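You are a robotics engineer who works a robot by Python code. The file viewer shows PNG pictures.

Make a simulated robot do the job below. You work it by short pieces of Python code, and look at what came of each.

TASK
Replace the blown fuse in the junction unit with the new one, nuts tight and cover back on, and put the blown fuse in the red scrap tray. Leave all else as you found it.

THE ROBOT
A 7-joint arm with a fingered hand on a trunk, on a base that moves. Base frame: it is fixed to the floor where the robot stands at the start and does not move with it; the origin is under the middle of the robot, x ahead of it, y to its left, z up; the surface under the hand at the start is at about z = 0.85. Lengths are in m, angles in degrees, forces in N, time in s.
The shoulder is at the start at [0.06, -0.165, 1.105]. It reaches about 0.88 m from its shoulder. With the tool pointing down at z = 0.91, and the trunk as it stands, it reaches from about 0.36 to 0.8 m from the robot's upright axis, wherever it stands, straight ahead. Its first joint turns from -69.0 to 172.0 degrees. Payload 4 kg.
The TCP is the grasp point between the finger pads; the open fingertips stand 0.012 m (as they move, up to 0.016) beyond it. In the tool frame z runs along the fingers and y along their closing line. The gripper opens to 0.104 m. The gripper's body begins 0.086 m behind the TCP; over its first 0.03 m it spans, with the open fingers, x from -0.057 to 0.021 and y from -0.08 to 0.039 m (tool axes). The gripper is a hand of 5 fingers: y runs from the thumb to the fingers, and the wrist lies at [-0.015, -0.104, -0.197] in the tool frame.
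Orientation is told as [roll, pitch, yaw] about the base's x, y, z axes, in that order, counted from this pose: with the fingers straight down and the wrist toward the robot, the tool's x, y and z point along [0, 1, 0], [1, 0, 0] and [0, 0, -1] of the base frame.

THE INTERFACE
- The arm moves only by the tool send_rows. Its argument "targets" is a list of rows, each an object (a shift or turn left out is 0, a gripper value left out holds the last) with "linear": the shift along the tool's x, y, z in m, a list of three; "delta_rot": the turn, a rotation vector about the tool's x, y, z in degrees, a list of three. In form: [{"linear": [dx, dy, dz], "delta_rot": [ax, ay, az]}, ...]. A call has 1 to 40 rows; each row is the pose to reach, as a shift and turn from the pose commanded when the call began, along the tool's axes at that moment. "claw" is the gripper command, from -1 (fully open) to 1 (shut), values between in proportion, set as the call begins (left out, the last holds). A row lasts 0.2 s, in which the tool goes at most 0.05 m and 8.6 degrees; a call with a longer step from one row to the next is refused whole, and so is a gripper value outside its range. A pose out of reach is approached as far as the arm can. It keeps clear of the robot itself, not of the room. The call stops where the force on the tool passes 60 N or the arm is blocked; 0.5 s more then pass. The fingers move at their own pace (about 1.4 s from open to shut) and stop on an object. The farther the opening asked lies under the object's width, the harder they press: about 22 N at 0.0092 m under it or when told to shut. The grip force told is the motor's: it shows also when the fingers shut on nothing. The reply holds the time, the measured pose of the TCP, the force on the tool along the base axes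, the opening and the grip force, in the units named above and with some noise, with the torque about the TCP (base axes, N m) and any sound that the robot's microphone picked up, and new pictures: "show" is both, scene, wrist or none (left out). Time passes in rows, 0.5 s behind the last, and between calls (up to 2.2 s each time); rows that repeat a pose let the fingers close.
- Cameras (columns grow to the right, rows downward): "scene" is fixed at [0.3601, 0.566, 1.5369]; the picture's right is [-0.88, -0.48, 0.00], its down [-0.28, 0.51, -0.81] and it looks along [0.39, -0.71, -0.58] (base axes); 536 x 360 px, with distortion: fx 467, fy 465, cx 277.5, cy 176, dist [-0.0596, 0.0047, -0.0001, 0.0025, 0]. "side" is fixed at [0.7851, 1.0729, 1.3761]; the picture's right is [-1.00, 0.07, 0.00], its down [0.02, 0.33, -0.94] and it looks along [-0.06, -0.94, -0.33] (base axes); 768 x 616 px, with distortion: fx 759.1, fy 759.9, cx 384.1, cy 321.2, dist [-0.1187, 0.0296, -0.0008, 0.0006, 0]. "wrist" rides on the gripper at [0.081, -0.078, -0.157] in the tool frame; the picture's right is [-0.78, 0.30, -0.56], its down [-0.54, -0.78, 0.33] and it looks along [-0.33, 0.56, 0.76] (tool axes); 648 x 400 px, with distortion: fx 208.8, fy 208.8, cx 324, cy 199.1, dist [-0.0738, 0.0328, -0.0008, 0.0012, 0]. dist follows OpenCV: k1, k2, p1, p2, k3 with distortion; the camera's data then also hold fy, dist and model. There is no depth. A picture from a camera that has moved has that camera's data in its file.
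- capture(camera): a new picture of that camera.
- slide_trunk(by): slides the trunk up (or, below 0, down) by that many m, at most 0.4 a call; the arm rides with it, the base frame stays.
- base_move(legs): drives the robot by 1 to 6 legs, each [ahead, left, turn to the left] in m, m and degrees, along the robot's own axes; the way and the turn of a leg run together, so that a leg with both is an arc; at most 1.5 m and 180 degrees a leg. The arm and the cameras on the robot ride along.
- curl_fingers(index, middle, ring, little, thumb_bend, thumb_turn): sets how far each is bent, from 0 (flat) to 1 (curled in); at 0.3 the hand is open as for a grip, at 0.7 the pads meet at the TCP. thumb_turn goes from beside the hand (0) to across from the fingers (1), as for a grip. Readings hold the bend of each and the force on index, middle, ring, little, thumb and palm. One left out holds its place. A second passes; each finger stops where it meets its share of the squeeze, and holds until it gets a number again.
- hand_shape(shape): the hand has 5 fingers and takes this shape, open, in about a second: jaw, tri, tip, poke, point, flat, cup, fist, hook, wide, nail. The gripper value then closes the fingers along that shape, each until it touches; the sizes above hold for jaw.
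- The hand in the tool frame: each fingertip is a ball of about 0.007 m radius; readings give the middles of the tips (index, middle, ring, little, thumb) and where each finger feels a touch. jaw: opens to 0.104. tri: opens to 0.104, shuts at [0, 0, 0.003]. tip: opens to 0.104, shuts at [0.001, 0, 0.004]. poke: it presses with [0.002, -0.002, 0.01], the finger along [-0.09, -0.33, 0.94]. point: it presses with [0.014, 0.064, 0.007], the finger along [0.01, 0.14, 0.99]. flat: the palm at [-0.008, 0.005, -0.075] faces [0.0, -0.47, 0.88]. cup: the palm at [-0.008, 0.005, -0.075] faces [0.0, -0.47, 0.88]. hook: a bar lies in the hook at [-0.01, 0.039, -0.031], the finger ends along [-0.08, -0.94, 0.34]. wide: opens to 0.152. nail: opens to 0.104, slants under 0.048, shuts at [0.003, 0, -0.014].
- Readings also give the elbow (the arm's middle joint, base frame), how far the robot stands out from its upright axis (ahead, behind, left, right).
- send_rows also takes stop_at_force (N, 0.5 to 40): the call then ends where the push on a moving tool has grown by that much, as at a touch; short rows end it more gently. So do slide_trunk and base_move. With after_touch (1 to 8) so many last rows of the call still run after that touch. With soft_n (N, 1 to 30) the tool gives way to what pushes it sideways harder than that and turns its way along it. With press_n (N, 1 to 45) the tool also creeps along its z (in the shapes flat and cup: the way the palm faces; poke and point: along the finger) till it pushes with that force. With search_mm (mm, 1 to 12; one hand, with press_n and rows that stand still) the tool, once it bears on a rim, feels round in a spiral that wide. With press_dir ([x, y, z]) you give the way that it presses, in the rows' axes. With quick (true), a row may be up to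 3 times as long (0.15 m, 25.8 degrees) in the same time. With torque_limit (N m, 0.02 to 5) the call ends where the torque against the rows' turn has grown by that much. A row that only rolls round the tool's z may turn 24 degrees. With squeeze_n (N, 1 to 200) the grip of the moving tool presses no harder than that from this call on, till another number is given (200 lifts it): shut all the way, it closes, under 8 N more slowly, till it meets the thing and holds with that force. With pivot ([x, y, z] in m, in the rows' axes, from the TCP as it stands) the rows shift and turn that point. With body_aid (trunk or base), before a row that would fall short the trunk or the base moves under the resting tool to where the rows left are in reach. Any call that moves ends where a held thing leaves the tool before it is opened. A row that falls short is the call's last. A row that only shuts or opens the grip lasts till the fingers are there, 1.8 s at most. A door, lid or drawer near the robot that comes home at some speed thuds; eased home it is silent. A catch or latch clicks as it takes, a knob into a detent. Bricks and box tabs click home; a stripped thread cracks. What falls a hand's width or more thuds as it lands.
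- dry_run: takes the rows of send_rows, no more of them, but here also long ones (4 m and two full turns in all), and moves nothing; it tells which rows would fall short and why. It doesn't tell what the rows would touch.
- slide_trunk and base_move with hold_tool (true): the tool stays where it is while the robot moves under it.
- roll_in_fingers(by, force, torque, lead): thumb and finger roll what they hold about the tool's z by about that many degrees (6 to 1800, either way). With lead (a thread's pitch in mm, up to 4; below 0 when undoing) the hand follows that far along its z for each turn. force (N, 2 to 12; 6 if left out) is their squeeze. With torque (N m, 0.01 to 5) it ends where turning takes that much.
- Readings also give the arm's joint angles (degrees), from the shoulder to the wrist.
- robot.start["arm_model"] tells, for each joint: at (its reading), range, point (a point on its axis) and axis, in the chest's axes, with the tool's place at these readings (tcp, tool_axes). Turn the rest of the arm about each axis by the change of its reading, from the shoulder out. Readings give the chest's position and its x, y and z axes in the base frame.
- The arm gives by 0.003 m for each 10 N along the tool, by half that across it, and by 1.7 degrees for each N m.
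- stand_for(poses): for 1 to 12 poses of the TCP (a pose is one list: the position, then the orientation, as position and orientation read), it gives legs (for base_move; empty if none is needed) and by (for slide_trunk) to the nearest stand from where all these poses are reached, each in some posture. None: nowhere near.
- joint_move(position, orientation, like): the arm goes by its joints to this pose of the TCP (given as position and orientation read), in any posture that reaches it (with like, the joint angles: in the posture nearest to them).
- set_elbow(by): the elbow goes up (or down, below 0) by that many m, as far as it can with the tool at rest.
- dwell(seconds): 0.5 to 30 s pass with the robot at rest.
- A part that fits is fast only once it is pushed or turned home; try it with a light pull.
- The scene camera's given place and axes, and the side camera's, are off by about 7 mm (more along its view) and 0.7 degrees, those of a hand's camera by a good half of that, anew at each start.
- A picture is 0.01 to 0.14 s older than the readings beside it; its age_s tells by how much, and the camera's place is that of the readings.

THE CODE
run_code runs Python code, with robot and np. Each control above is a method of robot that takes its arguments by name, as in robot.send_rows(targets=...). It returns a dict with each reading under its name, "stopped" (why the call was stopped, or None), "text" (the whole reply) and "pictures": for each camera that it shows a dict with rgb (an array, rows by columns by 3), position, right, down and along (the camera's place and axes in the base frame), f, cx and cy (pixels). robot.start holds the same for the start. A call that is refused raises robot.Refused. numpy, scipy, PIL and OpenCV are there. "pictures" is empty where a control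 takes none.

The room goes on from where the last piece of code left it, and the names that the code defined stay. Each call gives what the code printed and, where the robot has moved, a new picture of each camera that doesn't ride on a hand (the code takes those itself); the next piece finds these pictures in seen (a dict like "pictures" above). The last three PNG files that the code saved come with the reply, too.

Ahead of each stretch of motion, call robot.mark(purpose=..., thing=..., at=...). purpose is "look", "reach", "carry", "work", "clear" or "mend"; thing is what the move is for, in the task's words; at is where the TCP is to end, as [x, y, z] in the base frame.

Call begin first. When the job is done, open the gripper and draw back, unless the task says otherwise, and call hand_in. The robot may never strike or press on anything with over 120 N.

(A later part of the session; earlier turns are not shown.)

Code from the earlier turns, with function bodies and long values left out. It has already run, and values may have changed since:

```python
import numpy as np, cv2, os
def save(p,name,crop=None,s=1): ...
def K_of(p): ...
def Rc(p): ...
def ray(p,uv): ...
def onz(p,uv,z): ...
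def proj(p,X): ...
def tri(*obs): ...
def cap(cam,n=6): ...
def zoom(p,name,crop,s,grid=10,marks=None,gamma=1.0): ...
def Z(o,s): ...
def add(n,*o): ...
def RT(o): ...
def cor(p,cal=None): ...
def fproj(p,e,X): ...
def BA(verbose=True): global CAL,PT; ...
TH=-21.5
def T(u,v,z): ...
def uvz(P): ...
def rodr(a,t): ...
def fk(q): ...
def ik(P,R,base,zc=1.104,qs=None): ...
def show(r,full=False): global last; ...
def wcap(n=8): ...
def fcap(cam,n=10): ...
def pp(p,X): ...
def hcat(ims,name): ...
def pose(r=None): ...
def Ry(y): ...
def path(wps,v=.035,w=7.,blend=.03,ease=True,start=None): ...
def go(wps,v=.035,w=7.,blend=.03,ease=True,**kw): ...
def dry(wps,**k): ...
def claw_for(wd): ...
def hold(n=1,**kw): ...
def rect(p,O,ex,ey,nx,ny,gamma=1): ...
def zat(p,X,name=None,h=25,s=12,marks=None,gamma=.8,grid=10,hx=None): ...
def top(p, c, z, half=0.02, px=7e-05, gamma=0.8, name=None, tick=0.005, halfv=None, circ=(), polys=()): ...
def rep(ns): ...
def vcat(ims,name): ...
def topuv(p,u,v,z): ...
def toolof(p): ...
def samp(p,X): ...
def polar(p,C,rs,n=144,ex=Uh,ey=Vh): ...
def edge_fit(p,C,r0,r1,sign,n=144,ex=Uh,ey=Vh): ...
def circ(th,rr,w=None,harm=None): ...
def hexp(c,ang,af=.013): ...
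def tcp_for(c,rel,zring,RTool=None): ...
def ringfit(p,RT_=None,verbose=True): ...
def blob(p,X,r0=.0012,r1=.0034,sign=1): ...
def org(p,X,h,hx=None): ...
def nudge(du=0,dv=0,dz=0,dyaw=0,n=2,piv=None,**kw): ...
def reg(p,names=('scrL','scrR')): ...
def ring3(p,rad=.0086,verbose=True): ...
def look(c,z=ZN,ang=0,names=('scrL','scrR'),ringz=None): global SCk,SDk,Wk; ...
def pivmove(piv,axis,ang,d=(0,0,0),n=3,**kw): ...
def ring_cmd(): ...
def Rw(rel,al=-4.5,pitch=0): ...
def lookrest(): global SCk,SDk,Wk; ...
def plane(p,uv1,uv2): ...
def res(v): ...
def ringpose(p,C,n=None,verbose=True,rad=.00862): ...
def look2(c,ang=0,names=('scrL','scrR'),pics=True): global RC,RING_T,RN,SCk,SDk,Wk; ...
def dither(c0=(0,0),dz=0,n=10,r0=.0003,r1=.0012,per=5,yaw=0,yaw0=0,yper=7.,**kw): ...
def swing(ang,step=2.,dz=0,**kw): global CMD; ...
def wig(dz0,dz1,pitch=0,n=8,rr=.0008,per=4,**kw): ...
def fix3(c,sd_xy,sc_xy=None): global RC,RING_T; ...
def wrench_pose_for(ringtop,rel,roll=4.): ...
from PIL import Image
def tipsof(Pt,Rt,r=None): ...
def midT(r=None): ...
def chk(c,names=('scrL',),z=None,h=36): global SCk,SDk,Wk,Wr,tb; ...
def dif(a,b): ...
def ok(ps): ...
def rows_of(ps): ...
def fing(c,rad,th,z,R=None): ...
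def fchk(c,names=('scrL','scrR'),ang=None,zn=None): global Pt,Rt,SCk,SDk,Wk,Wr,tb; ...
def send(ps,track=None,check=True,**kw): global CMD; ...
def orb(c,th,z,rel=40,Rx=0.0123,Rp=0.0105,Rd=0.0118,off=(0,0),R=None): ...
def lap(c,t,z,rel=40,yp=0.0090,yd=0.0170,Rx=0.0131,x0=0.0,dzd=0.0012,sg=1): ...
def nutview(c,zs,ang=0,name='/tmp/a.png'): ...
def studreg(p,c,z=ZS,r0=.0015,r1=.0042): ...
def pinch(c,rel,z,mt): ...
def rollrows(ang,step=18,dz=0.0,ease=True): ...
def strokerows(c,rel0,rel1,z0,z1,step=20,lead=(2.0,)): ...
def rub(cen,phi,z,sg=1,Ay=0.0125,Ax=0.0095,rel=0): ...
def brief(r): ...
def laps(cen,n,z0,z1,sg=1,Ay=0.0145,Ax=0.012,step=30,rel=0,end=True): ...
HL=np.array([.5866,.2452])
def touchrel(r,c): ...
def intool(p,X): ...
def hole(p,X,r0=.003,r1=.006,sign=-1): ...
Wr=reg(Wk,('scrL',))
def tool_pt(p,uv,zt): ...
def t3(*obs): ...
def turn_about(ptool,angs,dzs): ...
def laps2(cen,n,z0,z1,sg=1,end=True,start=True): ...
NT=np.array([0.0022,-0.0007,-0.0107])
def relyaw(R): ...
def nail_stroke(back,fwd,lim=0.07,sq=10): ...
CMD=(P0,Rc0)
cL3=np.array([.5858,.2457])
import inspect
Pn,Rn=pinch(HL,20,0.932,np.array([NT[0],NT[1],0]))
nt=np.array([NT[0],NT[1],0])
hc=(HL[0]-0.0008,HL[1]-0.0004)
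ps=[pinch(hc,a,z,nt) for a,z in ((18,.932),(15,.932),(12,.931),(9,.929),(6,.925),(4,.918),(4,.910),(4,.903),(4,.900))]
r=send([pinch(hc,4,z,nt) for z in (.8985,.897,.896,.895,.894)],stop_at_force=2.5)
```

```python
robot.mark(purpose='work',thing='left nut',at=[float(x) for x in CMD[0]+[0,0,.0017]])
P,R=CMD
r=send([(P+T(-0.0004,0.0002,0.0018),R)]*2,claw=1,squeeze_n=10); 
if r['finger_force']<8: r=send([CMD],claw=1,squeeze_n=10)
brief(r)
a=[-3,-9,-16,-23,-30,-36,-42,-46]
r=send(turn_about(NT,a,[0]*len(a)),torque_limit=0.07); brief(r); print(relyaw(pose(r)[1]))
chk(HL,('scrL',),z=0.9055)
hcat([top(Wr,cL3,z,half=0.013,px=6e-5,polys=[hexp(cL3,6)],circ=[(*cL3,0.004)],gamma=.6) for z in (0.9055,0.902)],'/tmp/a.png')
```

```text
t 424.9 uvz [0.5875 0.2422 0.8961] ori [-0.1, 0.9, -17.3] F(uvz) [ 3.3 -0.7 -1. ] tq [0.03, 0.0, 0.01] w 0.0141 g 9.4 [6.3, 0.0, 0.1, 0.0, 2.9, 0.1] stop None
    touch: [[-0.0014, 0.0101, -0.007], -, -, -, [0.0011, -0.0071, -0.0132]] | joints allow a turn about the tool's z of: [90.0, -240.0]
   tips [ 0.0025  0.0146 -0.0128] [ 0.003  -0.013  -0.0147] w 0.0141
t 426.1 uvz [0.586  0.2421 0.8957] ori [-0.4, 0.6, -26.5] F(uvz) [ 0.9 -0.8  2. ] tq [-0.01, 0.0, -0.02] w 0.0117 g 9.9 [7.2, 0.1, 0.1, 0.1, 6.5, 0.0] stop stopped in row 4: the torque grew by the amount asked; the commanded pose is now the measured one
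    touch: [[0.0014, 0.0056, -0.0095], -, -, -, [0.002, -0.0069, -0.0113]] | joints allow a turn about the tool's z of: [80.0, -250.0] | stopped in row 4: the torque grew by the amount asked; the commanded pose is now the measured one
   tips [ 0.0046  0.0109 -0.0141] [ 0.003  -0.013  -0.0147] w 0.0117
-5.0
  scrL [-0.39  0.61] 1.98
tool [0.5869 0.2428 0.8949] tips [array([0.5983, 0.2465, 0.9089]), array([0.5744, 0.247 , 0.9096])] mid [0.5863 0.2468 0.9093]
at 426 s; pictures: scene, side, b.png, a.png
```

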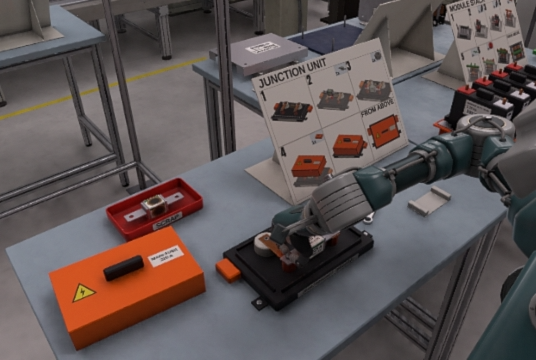

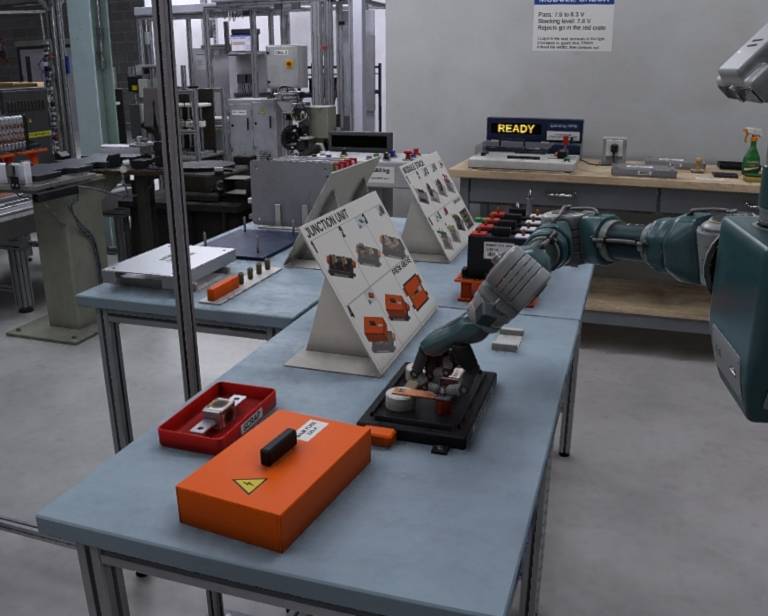

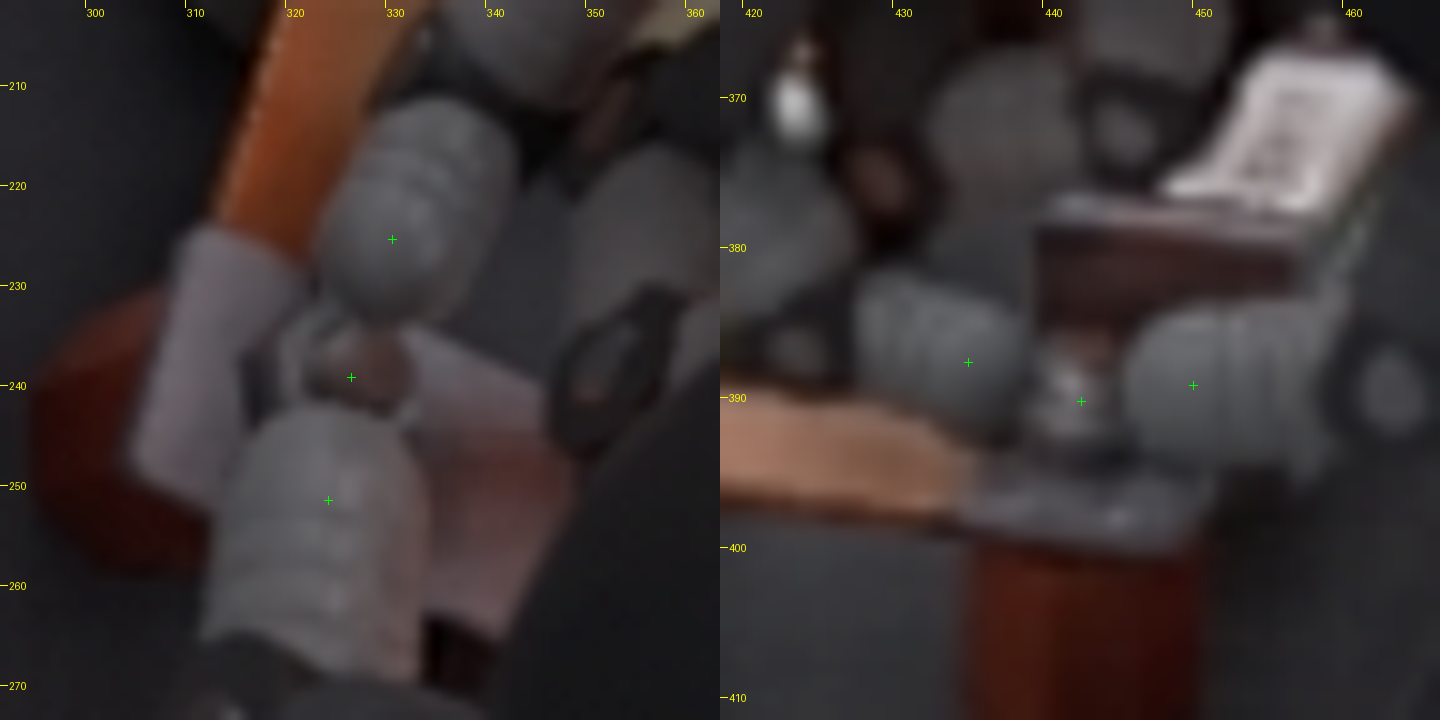

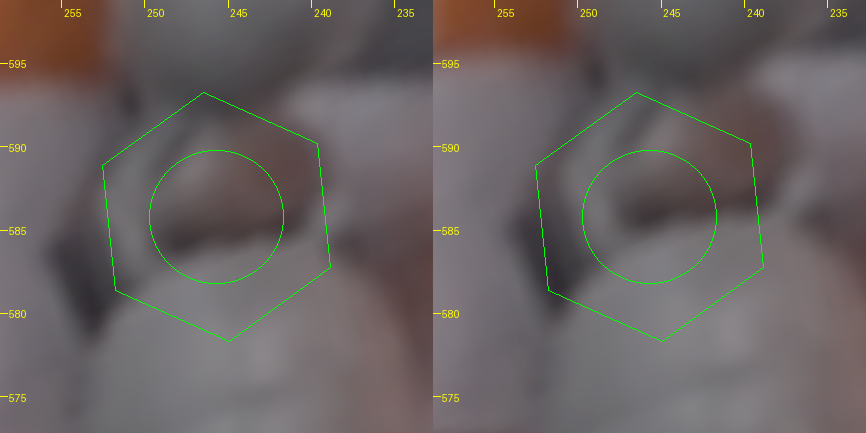

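```python
a=[-3,-9,-16,-23,-30,-36]
r=send(turn_about(NT,a,[0.0002]*len(a)),torque_limit=0.08); brief(r); print(relyaw(pose(r)[1]))
chk(HL,('scrL',),z=0.9055)
hcat([top(Wr,cL3,z,half=0.013,px=6e-5,polys=[hexp(cL3,6)],circ=[(*cL3,0.004)],gamma=.6) for z in (0.9055,0.902)],'/tmp/a.png')
```

```text
t 427.9 uvz [0.5852 0.2432 0.897 ] ori [-0.2, 0.5, -62.6] F(uvz) [-1.6  0.1  2.3] tq [-0.01, -0.02, 0.05] w 0.0097 g 10.1 [7.2, 0.0, 0.1, 0.0, 9.6, 0.0] stop None
    touch: [[0.0007, 0.0062, -0.0085], -, -, -, [0.0031, -0.0073, -0.0105]] | joints allow a turn about the tool's z of: [50.0, -280.0]
   tips [ 0.0044  0.0119 -0.0148] [ 0.0023 -0.0132 -0.0159] w 0.0097
-41.099999999999994
  scrL [ 0.07 -0.8 ] 2.09
tool [0.5854 0.2436 0.8966] tips [array([0.5974, 0.2392, 0.9113]), array([0.577 , 0.254 , 0.9126])] mid [0.5872 0.2466 0.9119]
at 428 s; pictures: scene, side, b.png, a.png
```

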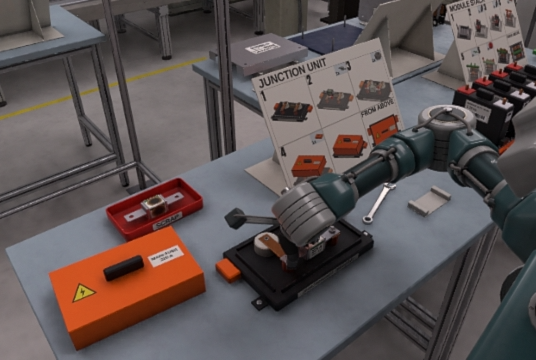

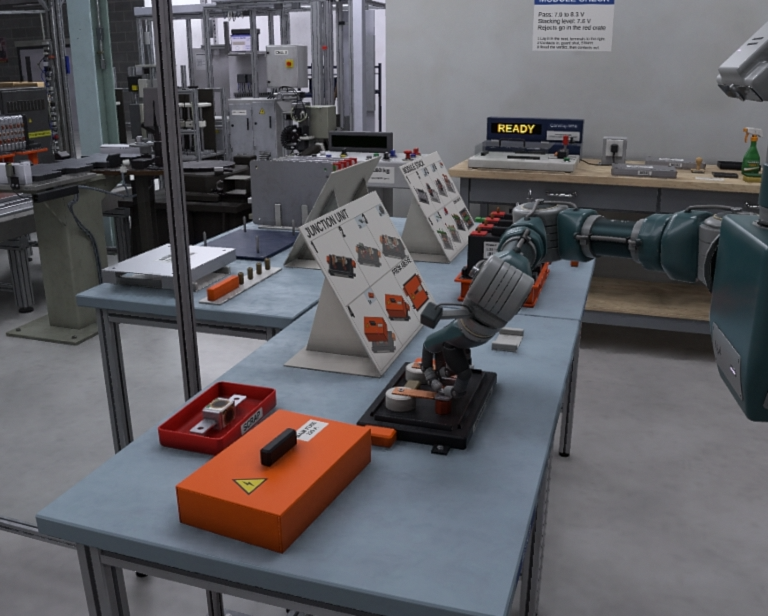

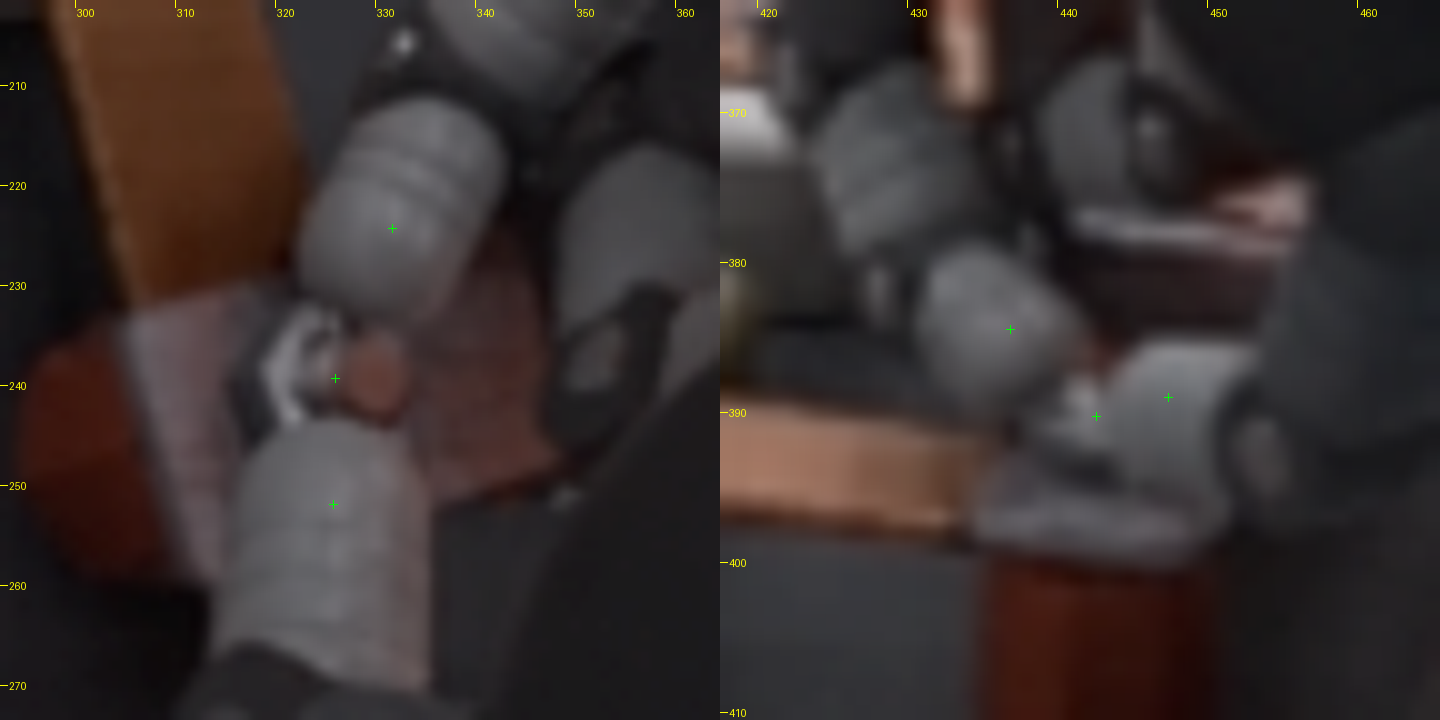

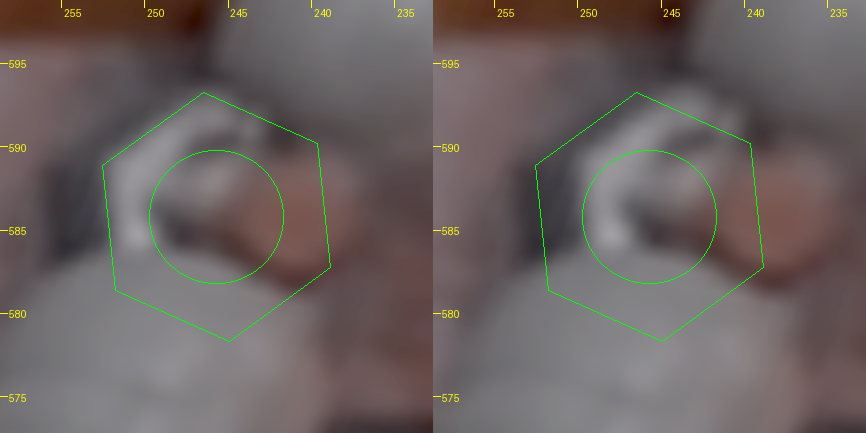

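```python
r=nail_stroke(76,62,lim=0.08)
chk(HL,('scrL',),z=0.9055)
hcat([top(Wr,cL3,z,half=0.013,px=6e-5,polys=[hexp(cL3,6)],circ=[(*cL3,0.004)],gamma=.6) for z in (0.9055,0.902)],'/tmp/a.png')
```

```text
t 430.6 uvz [0.5889 0.2443 0.8954] ori [-0.7, 0.2, 13.4] F(uvz) [-0.3  0.3  0.9] tq [0.0, 0.0, 0.01] w 0.0188 g 0.1 [0.0, 0.0, 0.0, 0.0, 0.0, 0.1] stop None
    joints allow a turn about the tool's z of: [120.0, -210.0]
t 431.9 uvz [0.5892 0.244  0.8957] ori [-0.7, 0.3, 13.4] F(uvz) [ 1.3 -1.1  1.9] tq [0.01, 0.0, 0.01] w 0.0093 g 9.9 [7.8, 0.1, 0.0, 0.0, 7.3, 0.0] stop None
    mean force: [0.43, -0.02, 0.39] | touch: [[0.0008, 0.0045, -0.0094], -, -, -, [0.0001, -0.0079, -0.0103]] | joints allow a turn about the tool's z of: [120.0, -210.0]
t 435.1 uvz [0.585  0.2421 0.8974] ori [-0.1, 0.4, -48.5] F(uvz) [-2.4 -3.4  3.9] tq [0.05, -0.04, 0.06] w 0.0083 g 10.2 [9.8, 0.0, 0.0, 0.0, 11.4, 0.0] stop None
    touch: [[0.0009, 0.005, -0.0079], -, -, -, [0.0009, -0.0081, -0.0105]] | joints allow a turn about the tool's z of: [60.0, -270.0]
   tips [ 0.0021  0.0104 -0.0132] [ 0.002  -0.0131 -0.0162] w 0.0083
rel -27.0
  scrL [-0.4  -0.42] 2.21
tool [0.5859 0.2426 0.8969] tips [array([0.5962, 0.2397, 0.91  ]), array([0.5752, 0.2503, 0.9132])] mid [0.5857 0.245  0.9116]
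at 435 s; pictures: scene, side, b.png, a.png
```

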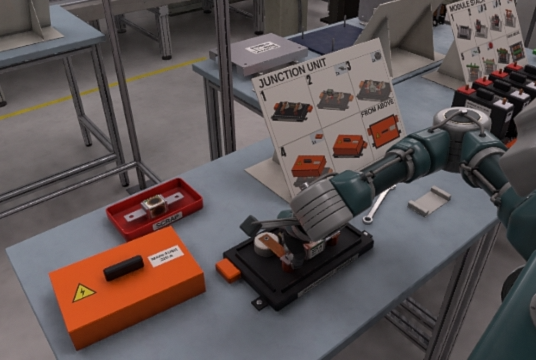

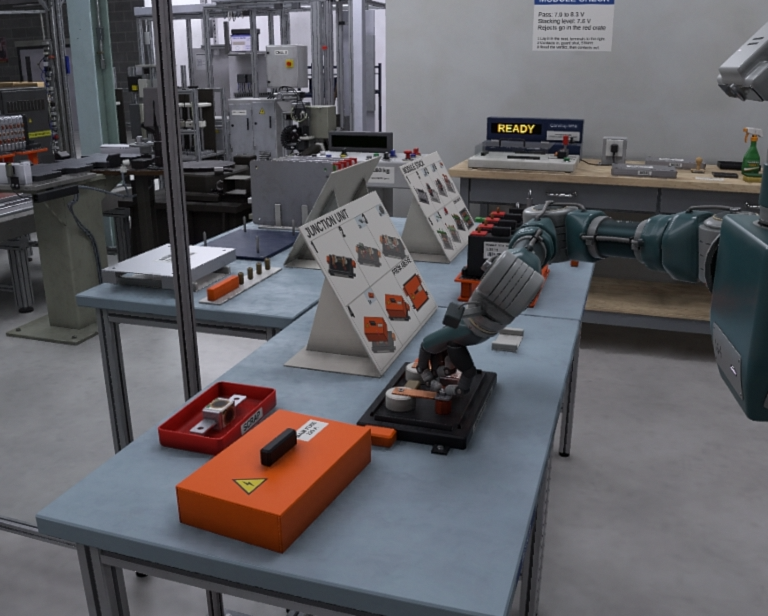

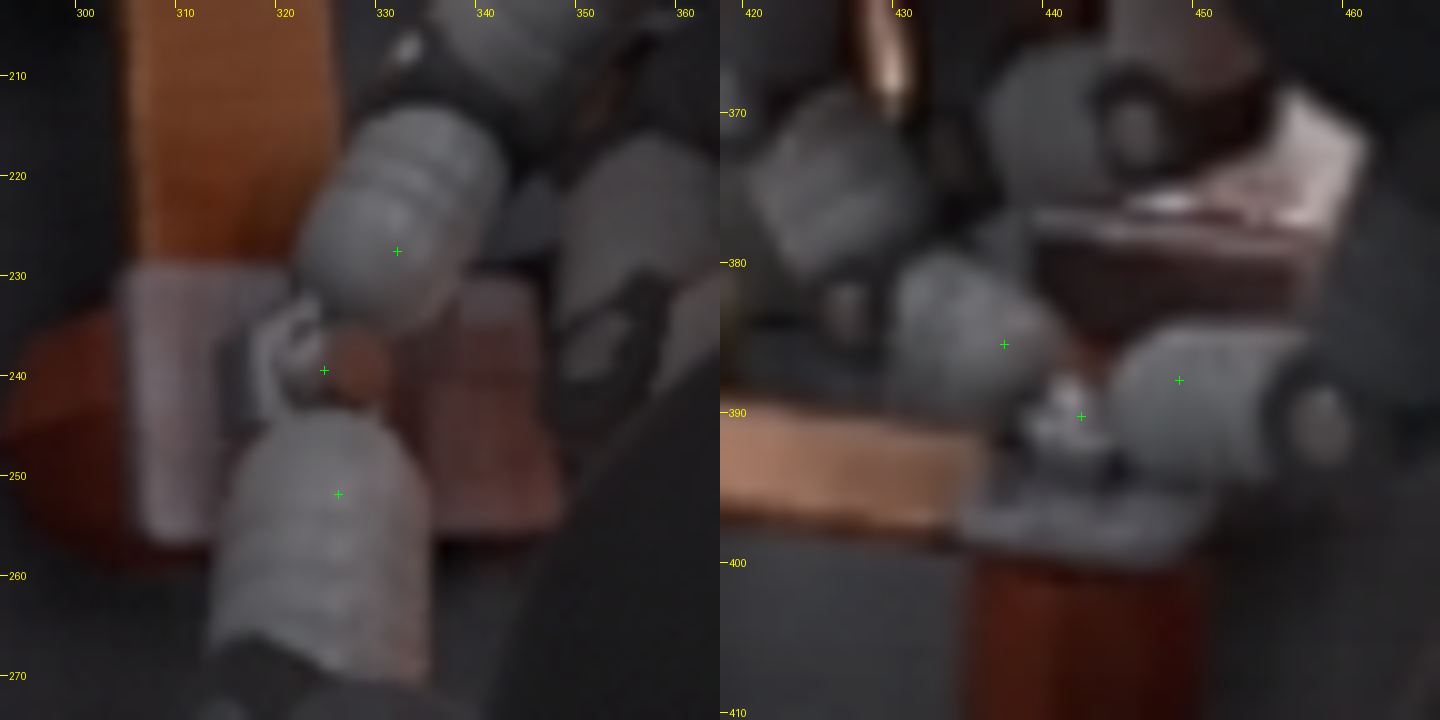

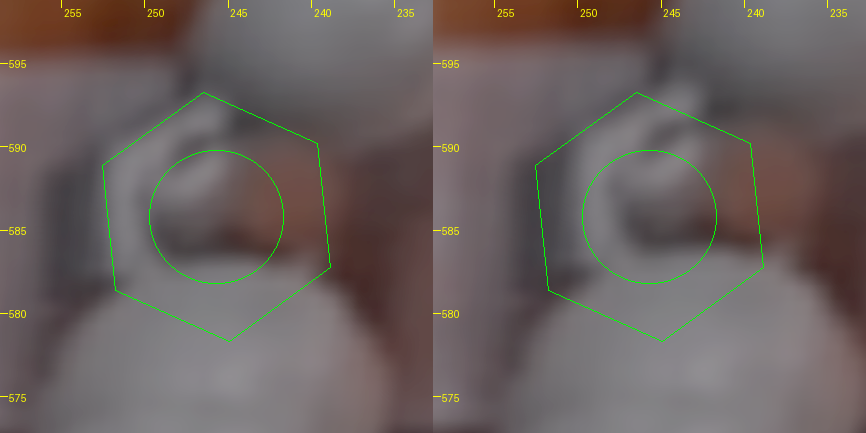

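```python
r=nail_stroke(60,70,lim=0.08)
chk(HL,('scrL',),z=0.9055)
hcat([top(Wr,cL3,z,half=0.013,px=6e-5,polys=[hexp(cL3,6)],circ=[(*cL3,0.004)],gamma=.6) for z in (0.9055,0.902)],'/tmp/a.png')
```

```text
t 438.4 uvz [0.5899 0.2444 0.8958] ori [-0.6, 0.4, 11.6] F(uvz) [0.7 0.7 0.2] tq [-0.01, 0.0, 0.01] w 0.019 g 0.0 [1.0, 0.0, 0.1, 0.1, 0.0, 0.1] stop None
    touch: [[0.0062, 0.0138, -0.0068], -, -, -, -] | joints allow a turn about the tool's z of: [120.0, -210.0]
t 439.7 uvz [0.5878 0.2427 0.8953] ori [-0.6, 0.4, 11.5] F(uvz) [-0.1 -0.9  0.7] tq [0.03, -0.01, 0.01] w 0.0147 g 10.4 [4.0, 0.0, 0.0, 0.0, 4.1, 0.0] stop stopped in row 1: the held thing left the tool; the commanded pose is now the measured one
    mean force: [0.7, -0.48, -0.38] | touch: [[0.0006, 0.006, -0.0115], -, -, -, [0.0008, -0.0076, -0.01]] | joints allow a turn about the tool's z of: [120.0, -210.0] | stopped in row 1: the held thing left the tool; the commanded pose is now the measured one
t 443.2 uvz [0.5864 0.2448 0.8964] ori [-0.3, 0.1, -58.3] F(uvz) [-1.9  0.3  2.8] tq [0.03, -0.02, 0.07] w 0.0096 g 10.3 [8.3, 0.0, 0.0, 0.0, 10.2, 0.0] stop None
    touch: [[0.0, 0.0047, -0.0083], -, -, -, [0.0025, -0.0078, -0.0099]] | joints allow a turn about the tool's z of: [50.0, -280.0]
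   tips [ 0.0038  0.0105 -0.0133] [ 0.0018 -0.0125 -0.015 ] w 0.0096
rel -36.80000000000001
  scrL [-0.73  0.02] 2.13
tool [0.5865 0.2442 0.8969] tips [array([0.5973, 0.241 , 0.9102]), array([0.5777, 0.2532, 0.9119])] mid [0.5875 0.2471 0.9111]
at 443 s; pictures: scene, side, b.png, a.png
```

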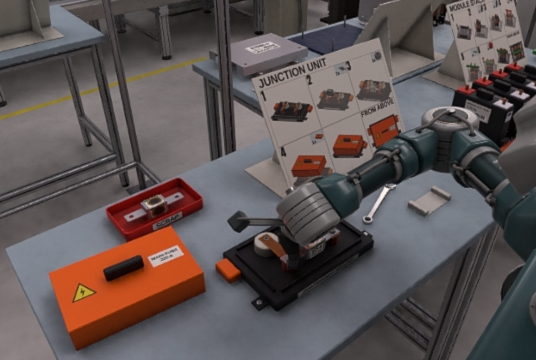

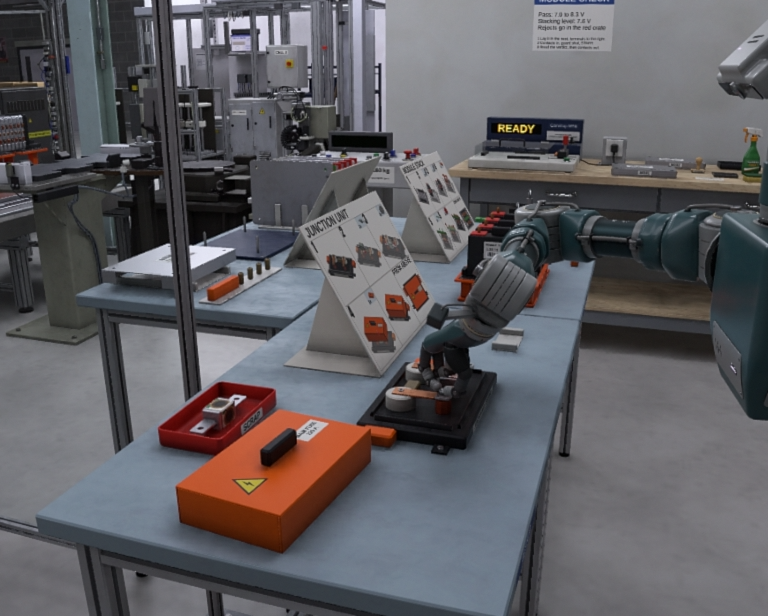

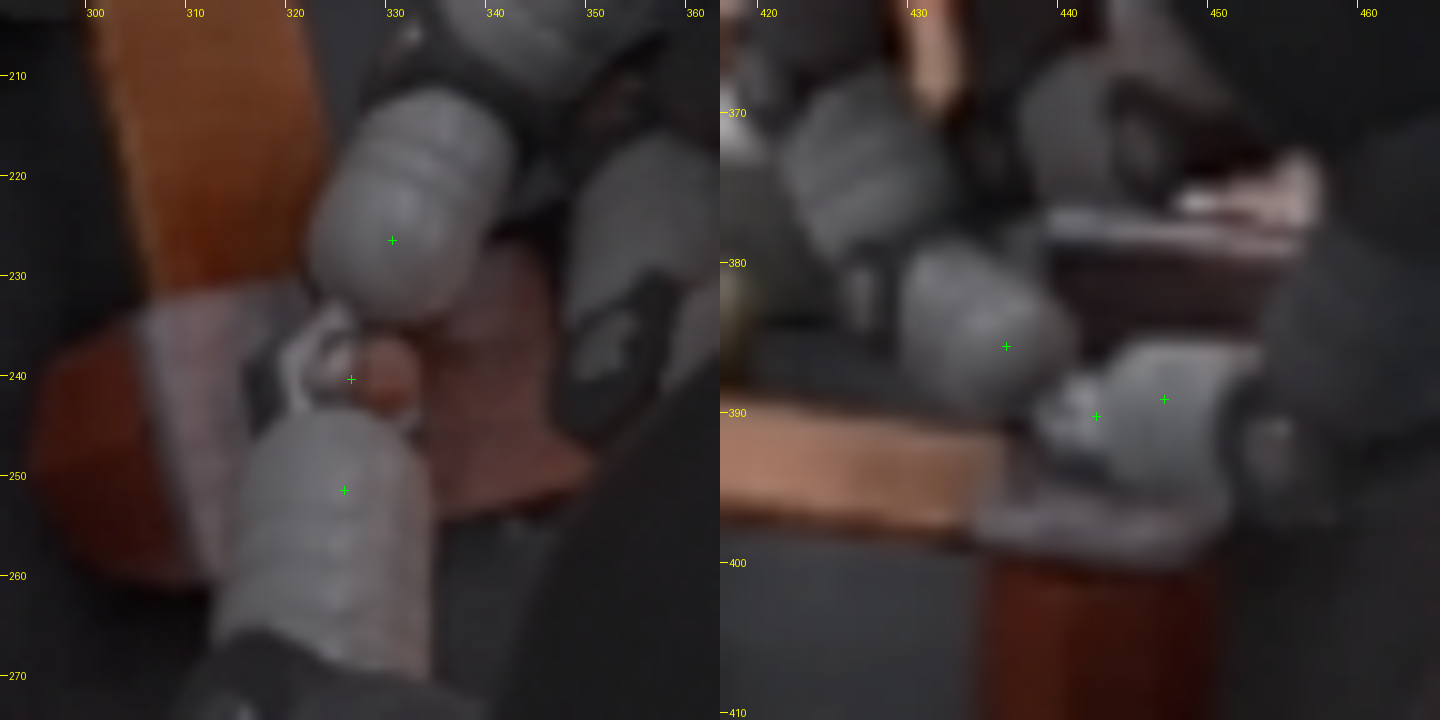

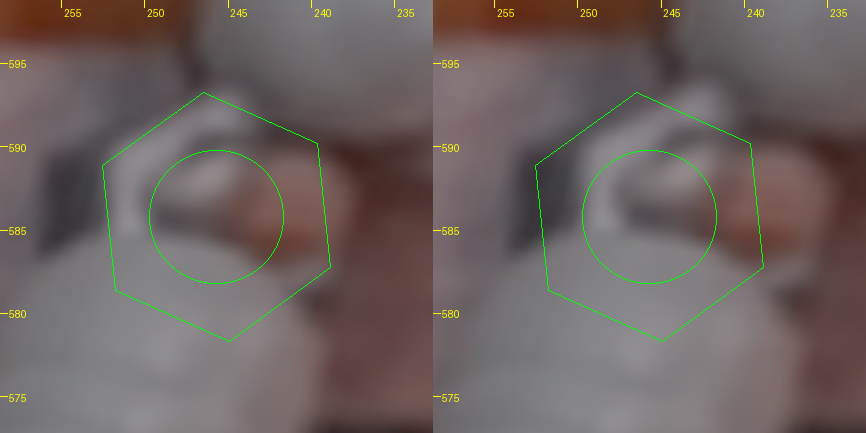

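```python
r=nail_stroke(62,33,lim=0.09)
chk(HL,('scrL',),z=0.9055)
hcat([top(Wr,cL3,z,half=0.013,px=6e-5,polys=[hexp(cL3,6)],circ=[(*cL3,0.004)],gamma=.6) for z in (0.9055,0.902)],'/tmp/a.png')
```

```text
t 445.4 uvz [0.5893 0.2431 0.8961] ori [-0.8, 0.4, 3.5] F(uvz) [ 1.  -0.5  0.3] tq [-0.02, 0.01, 0.02] w 0.0189 g 0.1 [0.0, 0.0, 0.1, 0.0, 0.0, 0.1] stop None
    joints allow a turn about the tool's z of: [110.0, -220.0]
t 450.5 uvz [0.5898 0.2432 0.8963] ori [-0.7, 0.4, 3.4] F(uvz) [ 2.9 -1.1  2. ] tq [0.03, 0.03, -0.07] w 0.0127 g 10.1 [9.9, 0.0, 0.1, 0.0, 8.1, 0.0] stop None
    mean force: [1.43, -1.52, 0.76] | touch: [[0.0061, 0.0097, -0.0063], -, -, -, [0.0025, -0.0083, -0.0111]] | joints allow a turn about the tool's z of: [110.0, -220.0]
t 452.6 uvz [0.5864 0.2422 0.897 ] ori [-0.4, 0.3, -29.6] F(uvz) [-2.  -3.8  3.4] tq [0.06, -0.06, 0.06] w 0.0096 g 10.1 [8.2, 0.1, 0.1, 0.1, 12.0, 0.0] stop None
    touch: [[0.0041, 0.0051, -0.0092], -, -, -, [0.0014, -0.0089, -0.0084]] | joints allow a turn about the tool's z of: [80.0, -250.0]
   tips [ 0.0032  0.0112 -0.0144] [-0.0002 -0.0137 -0.0158] w 0.0096
rel -8.099999999999994
  scrL [-0.66 -1.68] 2.02
tool [0.5867 0.2434 0.8969] tips [array([0.5983, 0.245 , 0.9112]), array([0.5732, 0.2451, 0.9128])] mid [0.5857 0.2451 0.912 ]
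at 453 s; pictures: scene, side, b.png, a.png
```

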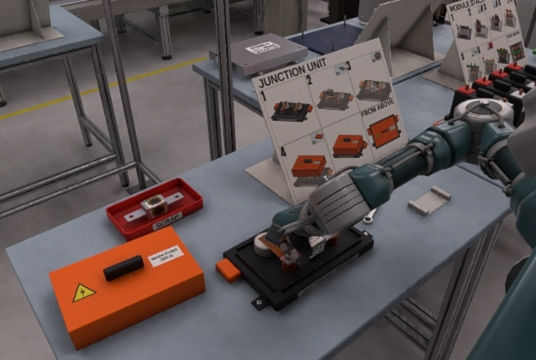

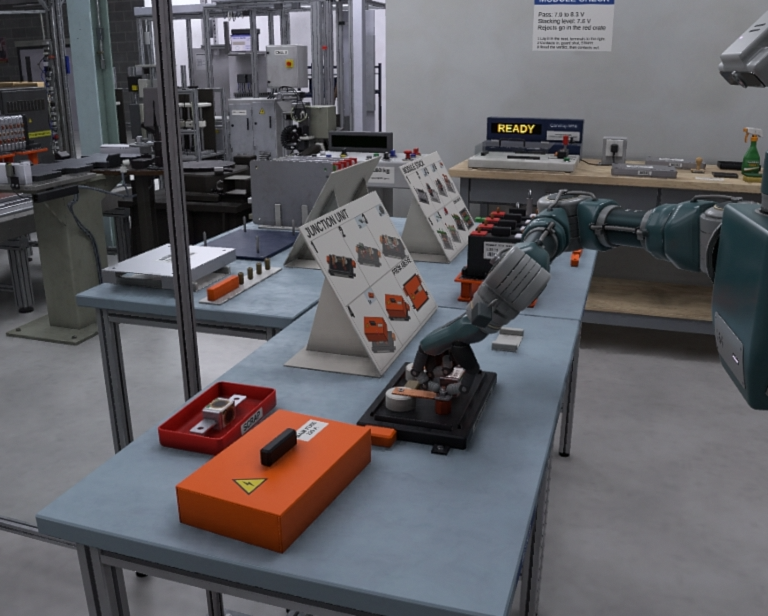

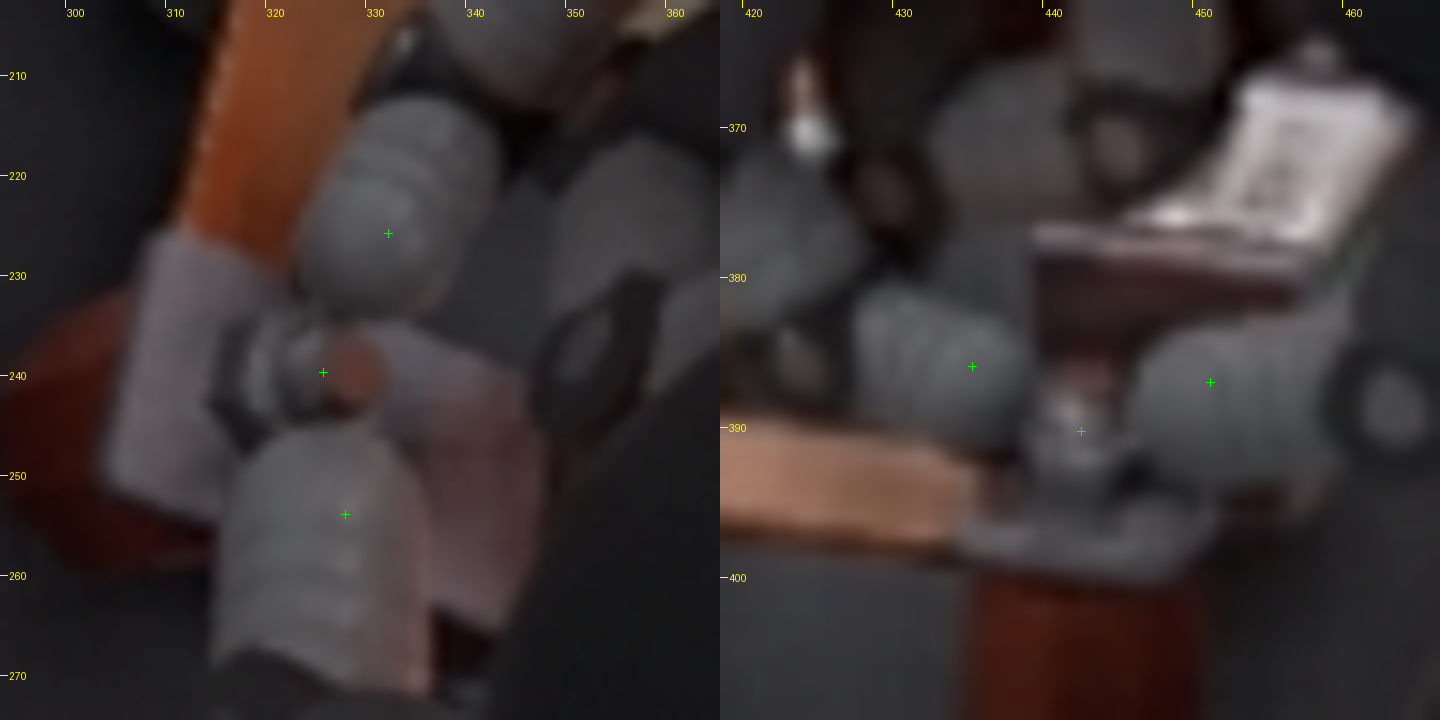

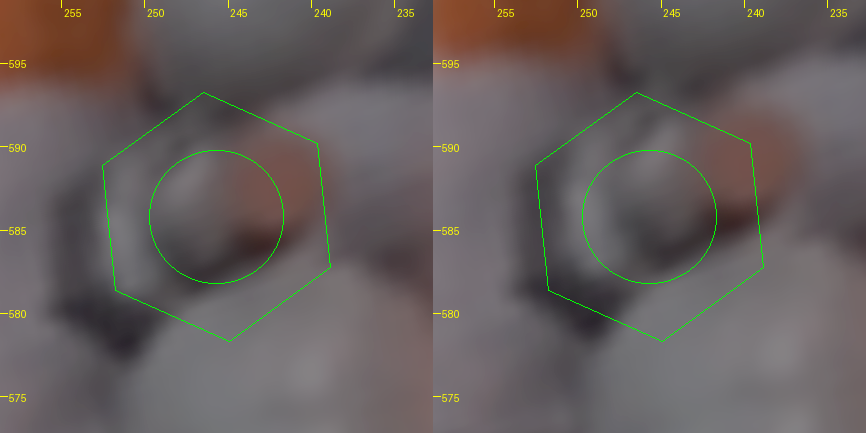

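```python
ringW=np.array([.595,.0095]); psi=20.
hd=np.array([np.cos(np.radians(270+psi)),np.sin(np.radians(270+psi))])
G=ringW+0.082*hd; print(G)
Pg,Rg=pinch(G,psi,0.843,nt)
robot.mark(purpose='reach',thing='wrench',at=[float(x) for x in Pg])
P,R=CMD
st=(P+[0,0,0.0015],R)
ps=[st]+path([(P+[0,0,0.036],Ry(TH-5)),(T(.606,.08,.935),Ry(TH+10)),(Pg+[0,0,0.072],Rg),(Pg+[0,0,0.030],Rg)],v=.035,w=7.,blend=.02,start=st)
ps=ps[:1]+[(P+[0,0,0.007],R)]+ps[1:]
for p_,R_ in ps: print(uvz(p_).round(3),round(relyaw(R_),1))
r=send(ps,claw=claw_for(0.024),squeeze_n=200); brief(r)
Wk=wcap(4); SCk=fcap('scene',4); SDk=fcap('side',4)
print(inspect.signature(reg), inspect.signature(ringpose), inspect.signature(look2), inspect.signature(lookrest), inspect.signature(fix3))
Image.fromarray(Wk['rgb']).resize((1296,800),Image.LANCZOS).save('/tmp/c.png')
top(Wk,(.62,-.06),0.854,half=0.06,halfv=0.1,px=1.6e-4,tick=.01,name='/tmp/a.png');
```

```text
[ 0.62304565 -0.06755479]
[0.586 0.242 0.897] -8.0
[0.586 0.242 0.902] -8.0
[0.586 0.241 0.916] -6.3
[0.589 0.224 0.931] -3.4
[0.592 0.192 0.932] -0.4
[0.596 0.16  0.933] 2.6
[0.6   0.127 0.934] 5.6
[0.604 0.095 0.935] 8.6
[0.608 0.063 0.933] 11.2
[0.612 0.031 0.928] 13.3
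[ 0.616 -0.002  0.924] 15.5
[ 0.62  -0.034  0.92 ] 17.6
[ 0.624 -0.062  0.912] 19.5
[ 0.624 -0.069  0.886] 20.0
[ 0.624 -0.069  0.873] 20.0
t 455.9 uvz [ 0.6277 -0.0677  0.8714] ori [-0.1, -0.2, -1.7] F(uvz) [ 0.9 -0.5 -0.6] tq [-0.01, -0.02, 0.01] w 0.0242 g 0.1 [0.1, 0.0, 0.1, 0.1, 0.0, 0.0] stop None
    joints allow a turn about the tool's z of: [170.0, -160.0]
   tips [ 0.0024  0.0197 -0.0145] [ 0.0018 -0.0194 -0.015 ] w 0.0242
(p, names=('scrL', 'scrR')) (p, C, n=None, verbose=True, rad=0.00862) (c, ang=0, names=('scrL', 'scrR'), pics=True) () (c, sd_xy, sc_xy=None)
at 456 s; pictures: scene, side, c.png, a.png
```

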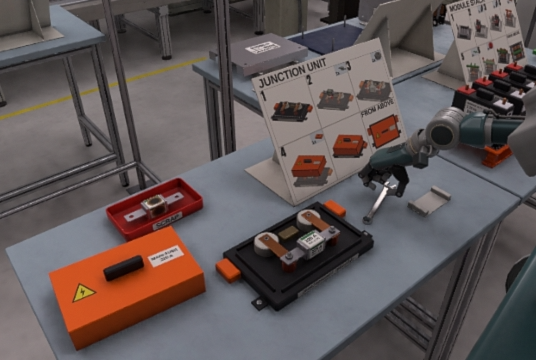

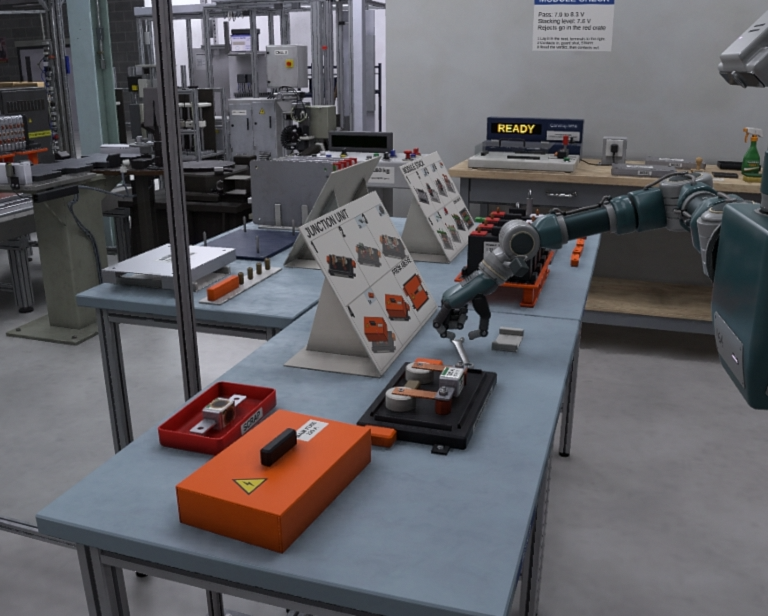

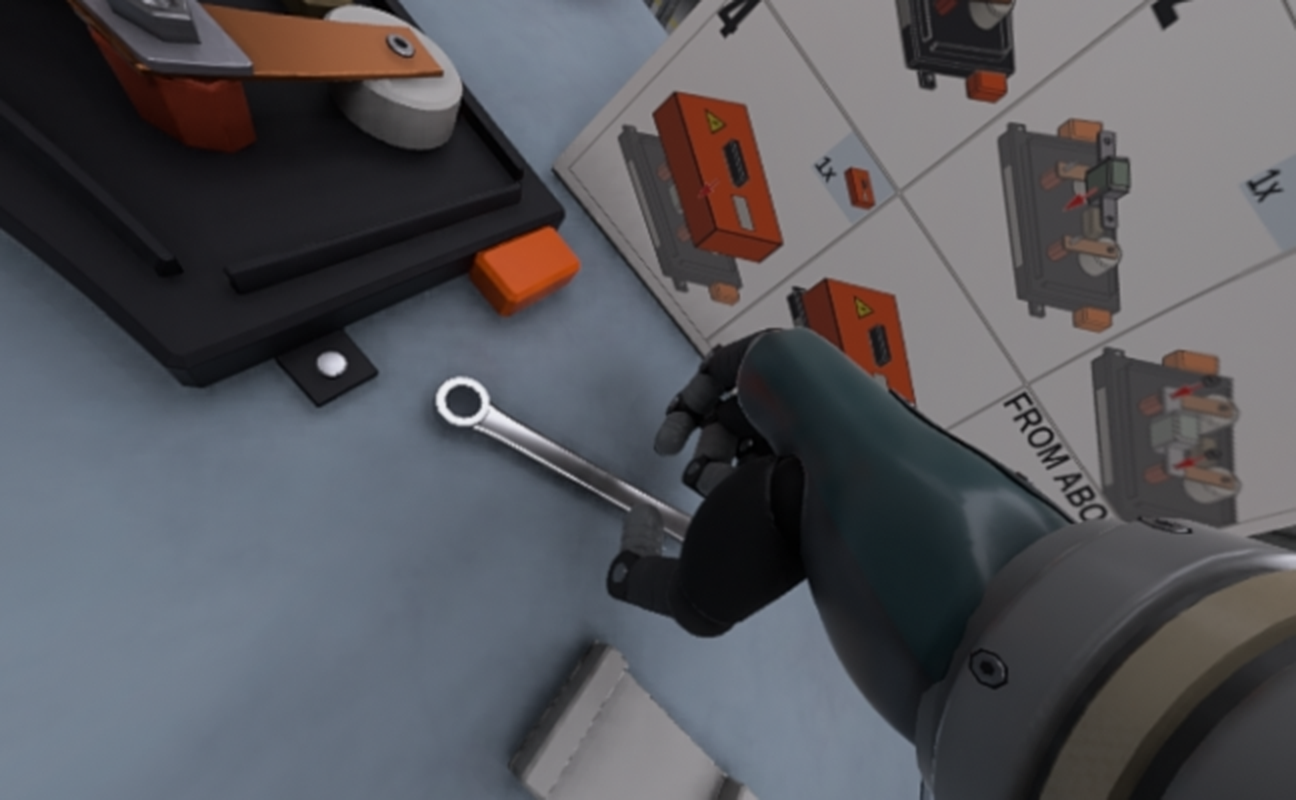

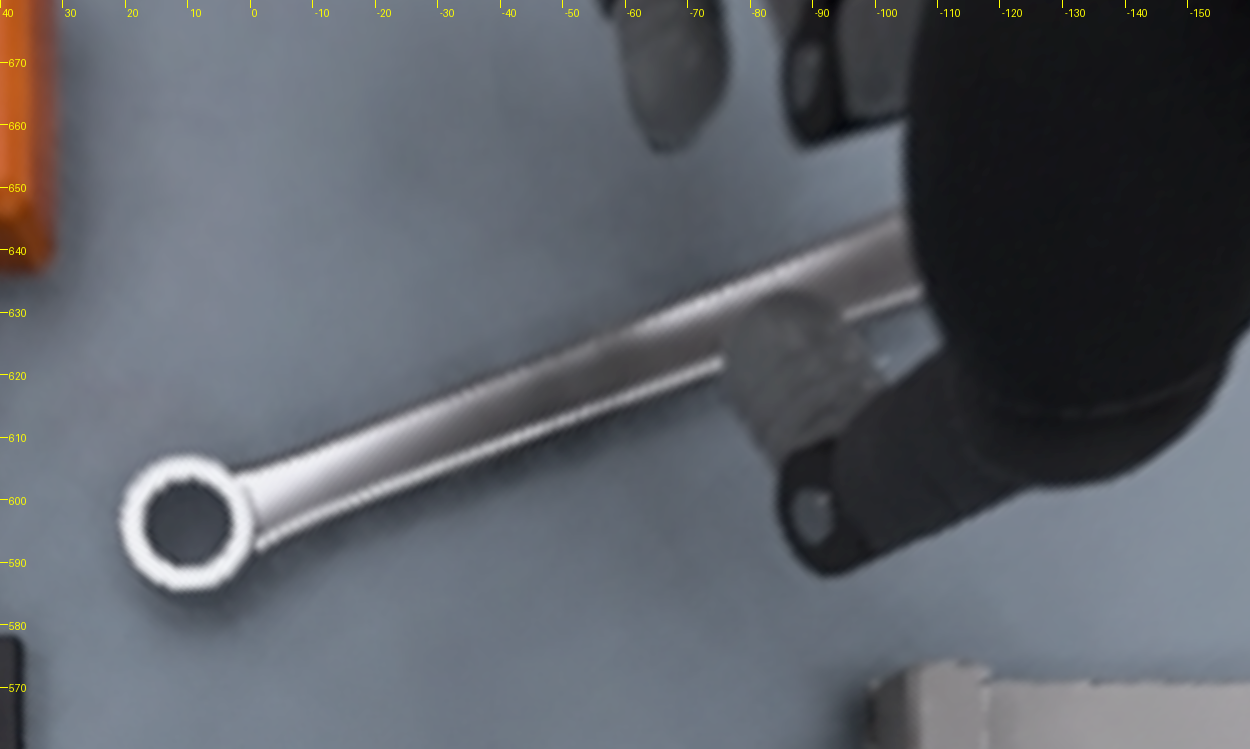

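```python
P,R=CMD; Rg=Ry(TH+22.2); d=T(-0.0018,0,0)
ps=[(P+d*f+[0,0,-dz],Ry(TH+20+2.2*f)) for f,dz in ((.5,.008),(1,.017),(1,.023),(1,.025))]
r=send(ps); brief(r)
r=send([CMD]*2,press_n=3); brief(r); print(r['text'])
Wk=wcap(4)
Pt,Rt=toolof(Wk); tb=tipsof(Pt,Rt)
hcat([zat(Wk,tb.mean(0),h=40,s=9,marks=tb)],'/tmp/b.png')
```

```text
t 457.1 uvz [ 0.6243 -0.0679  0.8478] ori [0.0, 0.0, 0.7] F(uvz) [-0.1  0.5 -0.1] tq [-0.02, 0.02, -0.02] w 0.0242 g 0.0 [0.0, 0.1, 0.0, 0.0, 0.1, 0.0] stop None
    joints allow a turn about the tool's z of: [170.0, -160.0]
   tips [ 0.0024  0.0197 -0.0145] [ 0.0018 -0.0194 -0.015 ] w 0.0242
t 457.8 uvz [ 0.6237 -0.0672  0.8459] ori [0.0, 0.0, 0.7] F(uvz) [0.4 0.6 0.9] tq [-0.02, 0.02, 0.01] w 0.0242 g 0.1 [0.0, 0.1, 0.0, 0.1, 0.0, 0.0] stop None
    mean force: [-0.08, 0.09, -0.2] | joints allow a turn about the tool's z of: [170.0, -160.0]
   tips [ 0.0024  0.0197 -0.0145] [ 0.0018 -0.0194 -0.015 ] w 0.0242
clock: 457.8
position: [0.5557, -0.2911, 0.8459]
orientation: [0.0, 0.0, 0.7]
wrist_force: [0.6, 0.4, 0.9]
mean force: [-0.08, 0.09, -0.2]
torque: [-0.02, 0.02, 0.01]
gripper_width: 0.0242
finger_force: 0.1
shape: nail
bend: [0.71, 0.93, 0.95, 0.96, 0.5, 1.0]
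finger forces: [0.0, 0.1, 0.0, 0.1, 0.0, 0.0]
fingertips: [[0.0024, 0.0197, -0.0145], [-0.0087, -0.0033, -0.047], [-0.0252, -0.0069, -0.0549], [-0.0358, -0.0082, -0.0626], [0.0018, -0.0194, -0.015]]
joint angles: [73.2, 92.8, -92.0, 101.1, 91.7, -34.6, -7.8]
elbow: [0.1529, -0.2638, 1.1506]
joints allow a turn about the tool's z of: [170.0, -160.0]
trunk travel left (down, up): [-0.644, 0.266]
robot x, y, heading: [0.2055, 0.2461, -12.9]
stands out: [0.525, 0.24, 0.24, 0.565]
chest position: [0.2011, 0.2405, 1.1487]
chest axes: [[0.9749, -0.2225, -0.0012], [0.2225, 0.9749, 0.0042], [0.0003, -0.0044, 1.0]]
at 458 s; pictures: scene, side, b.png
```

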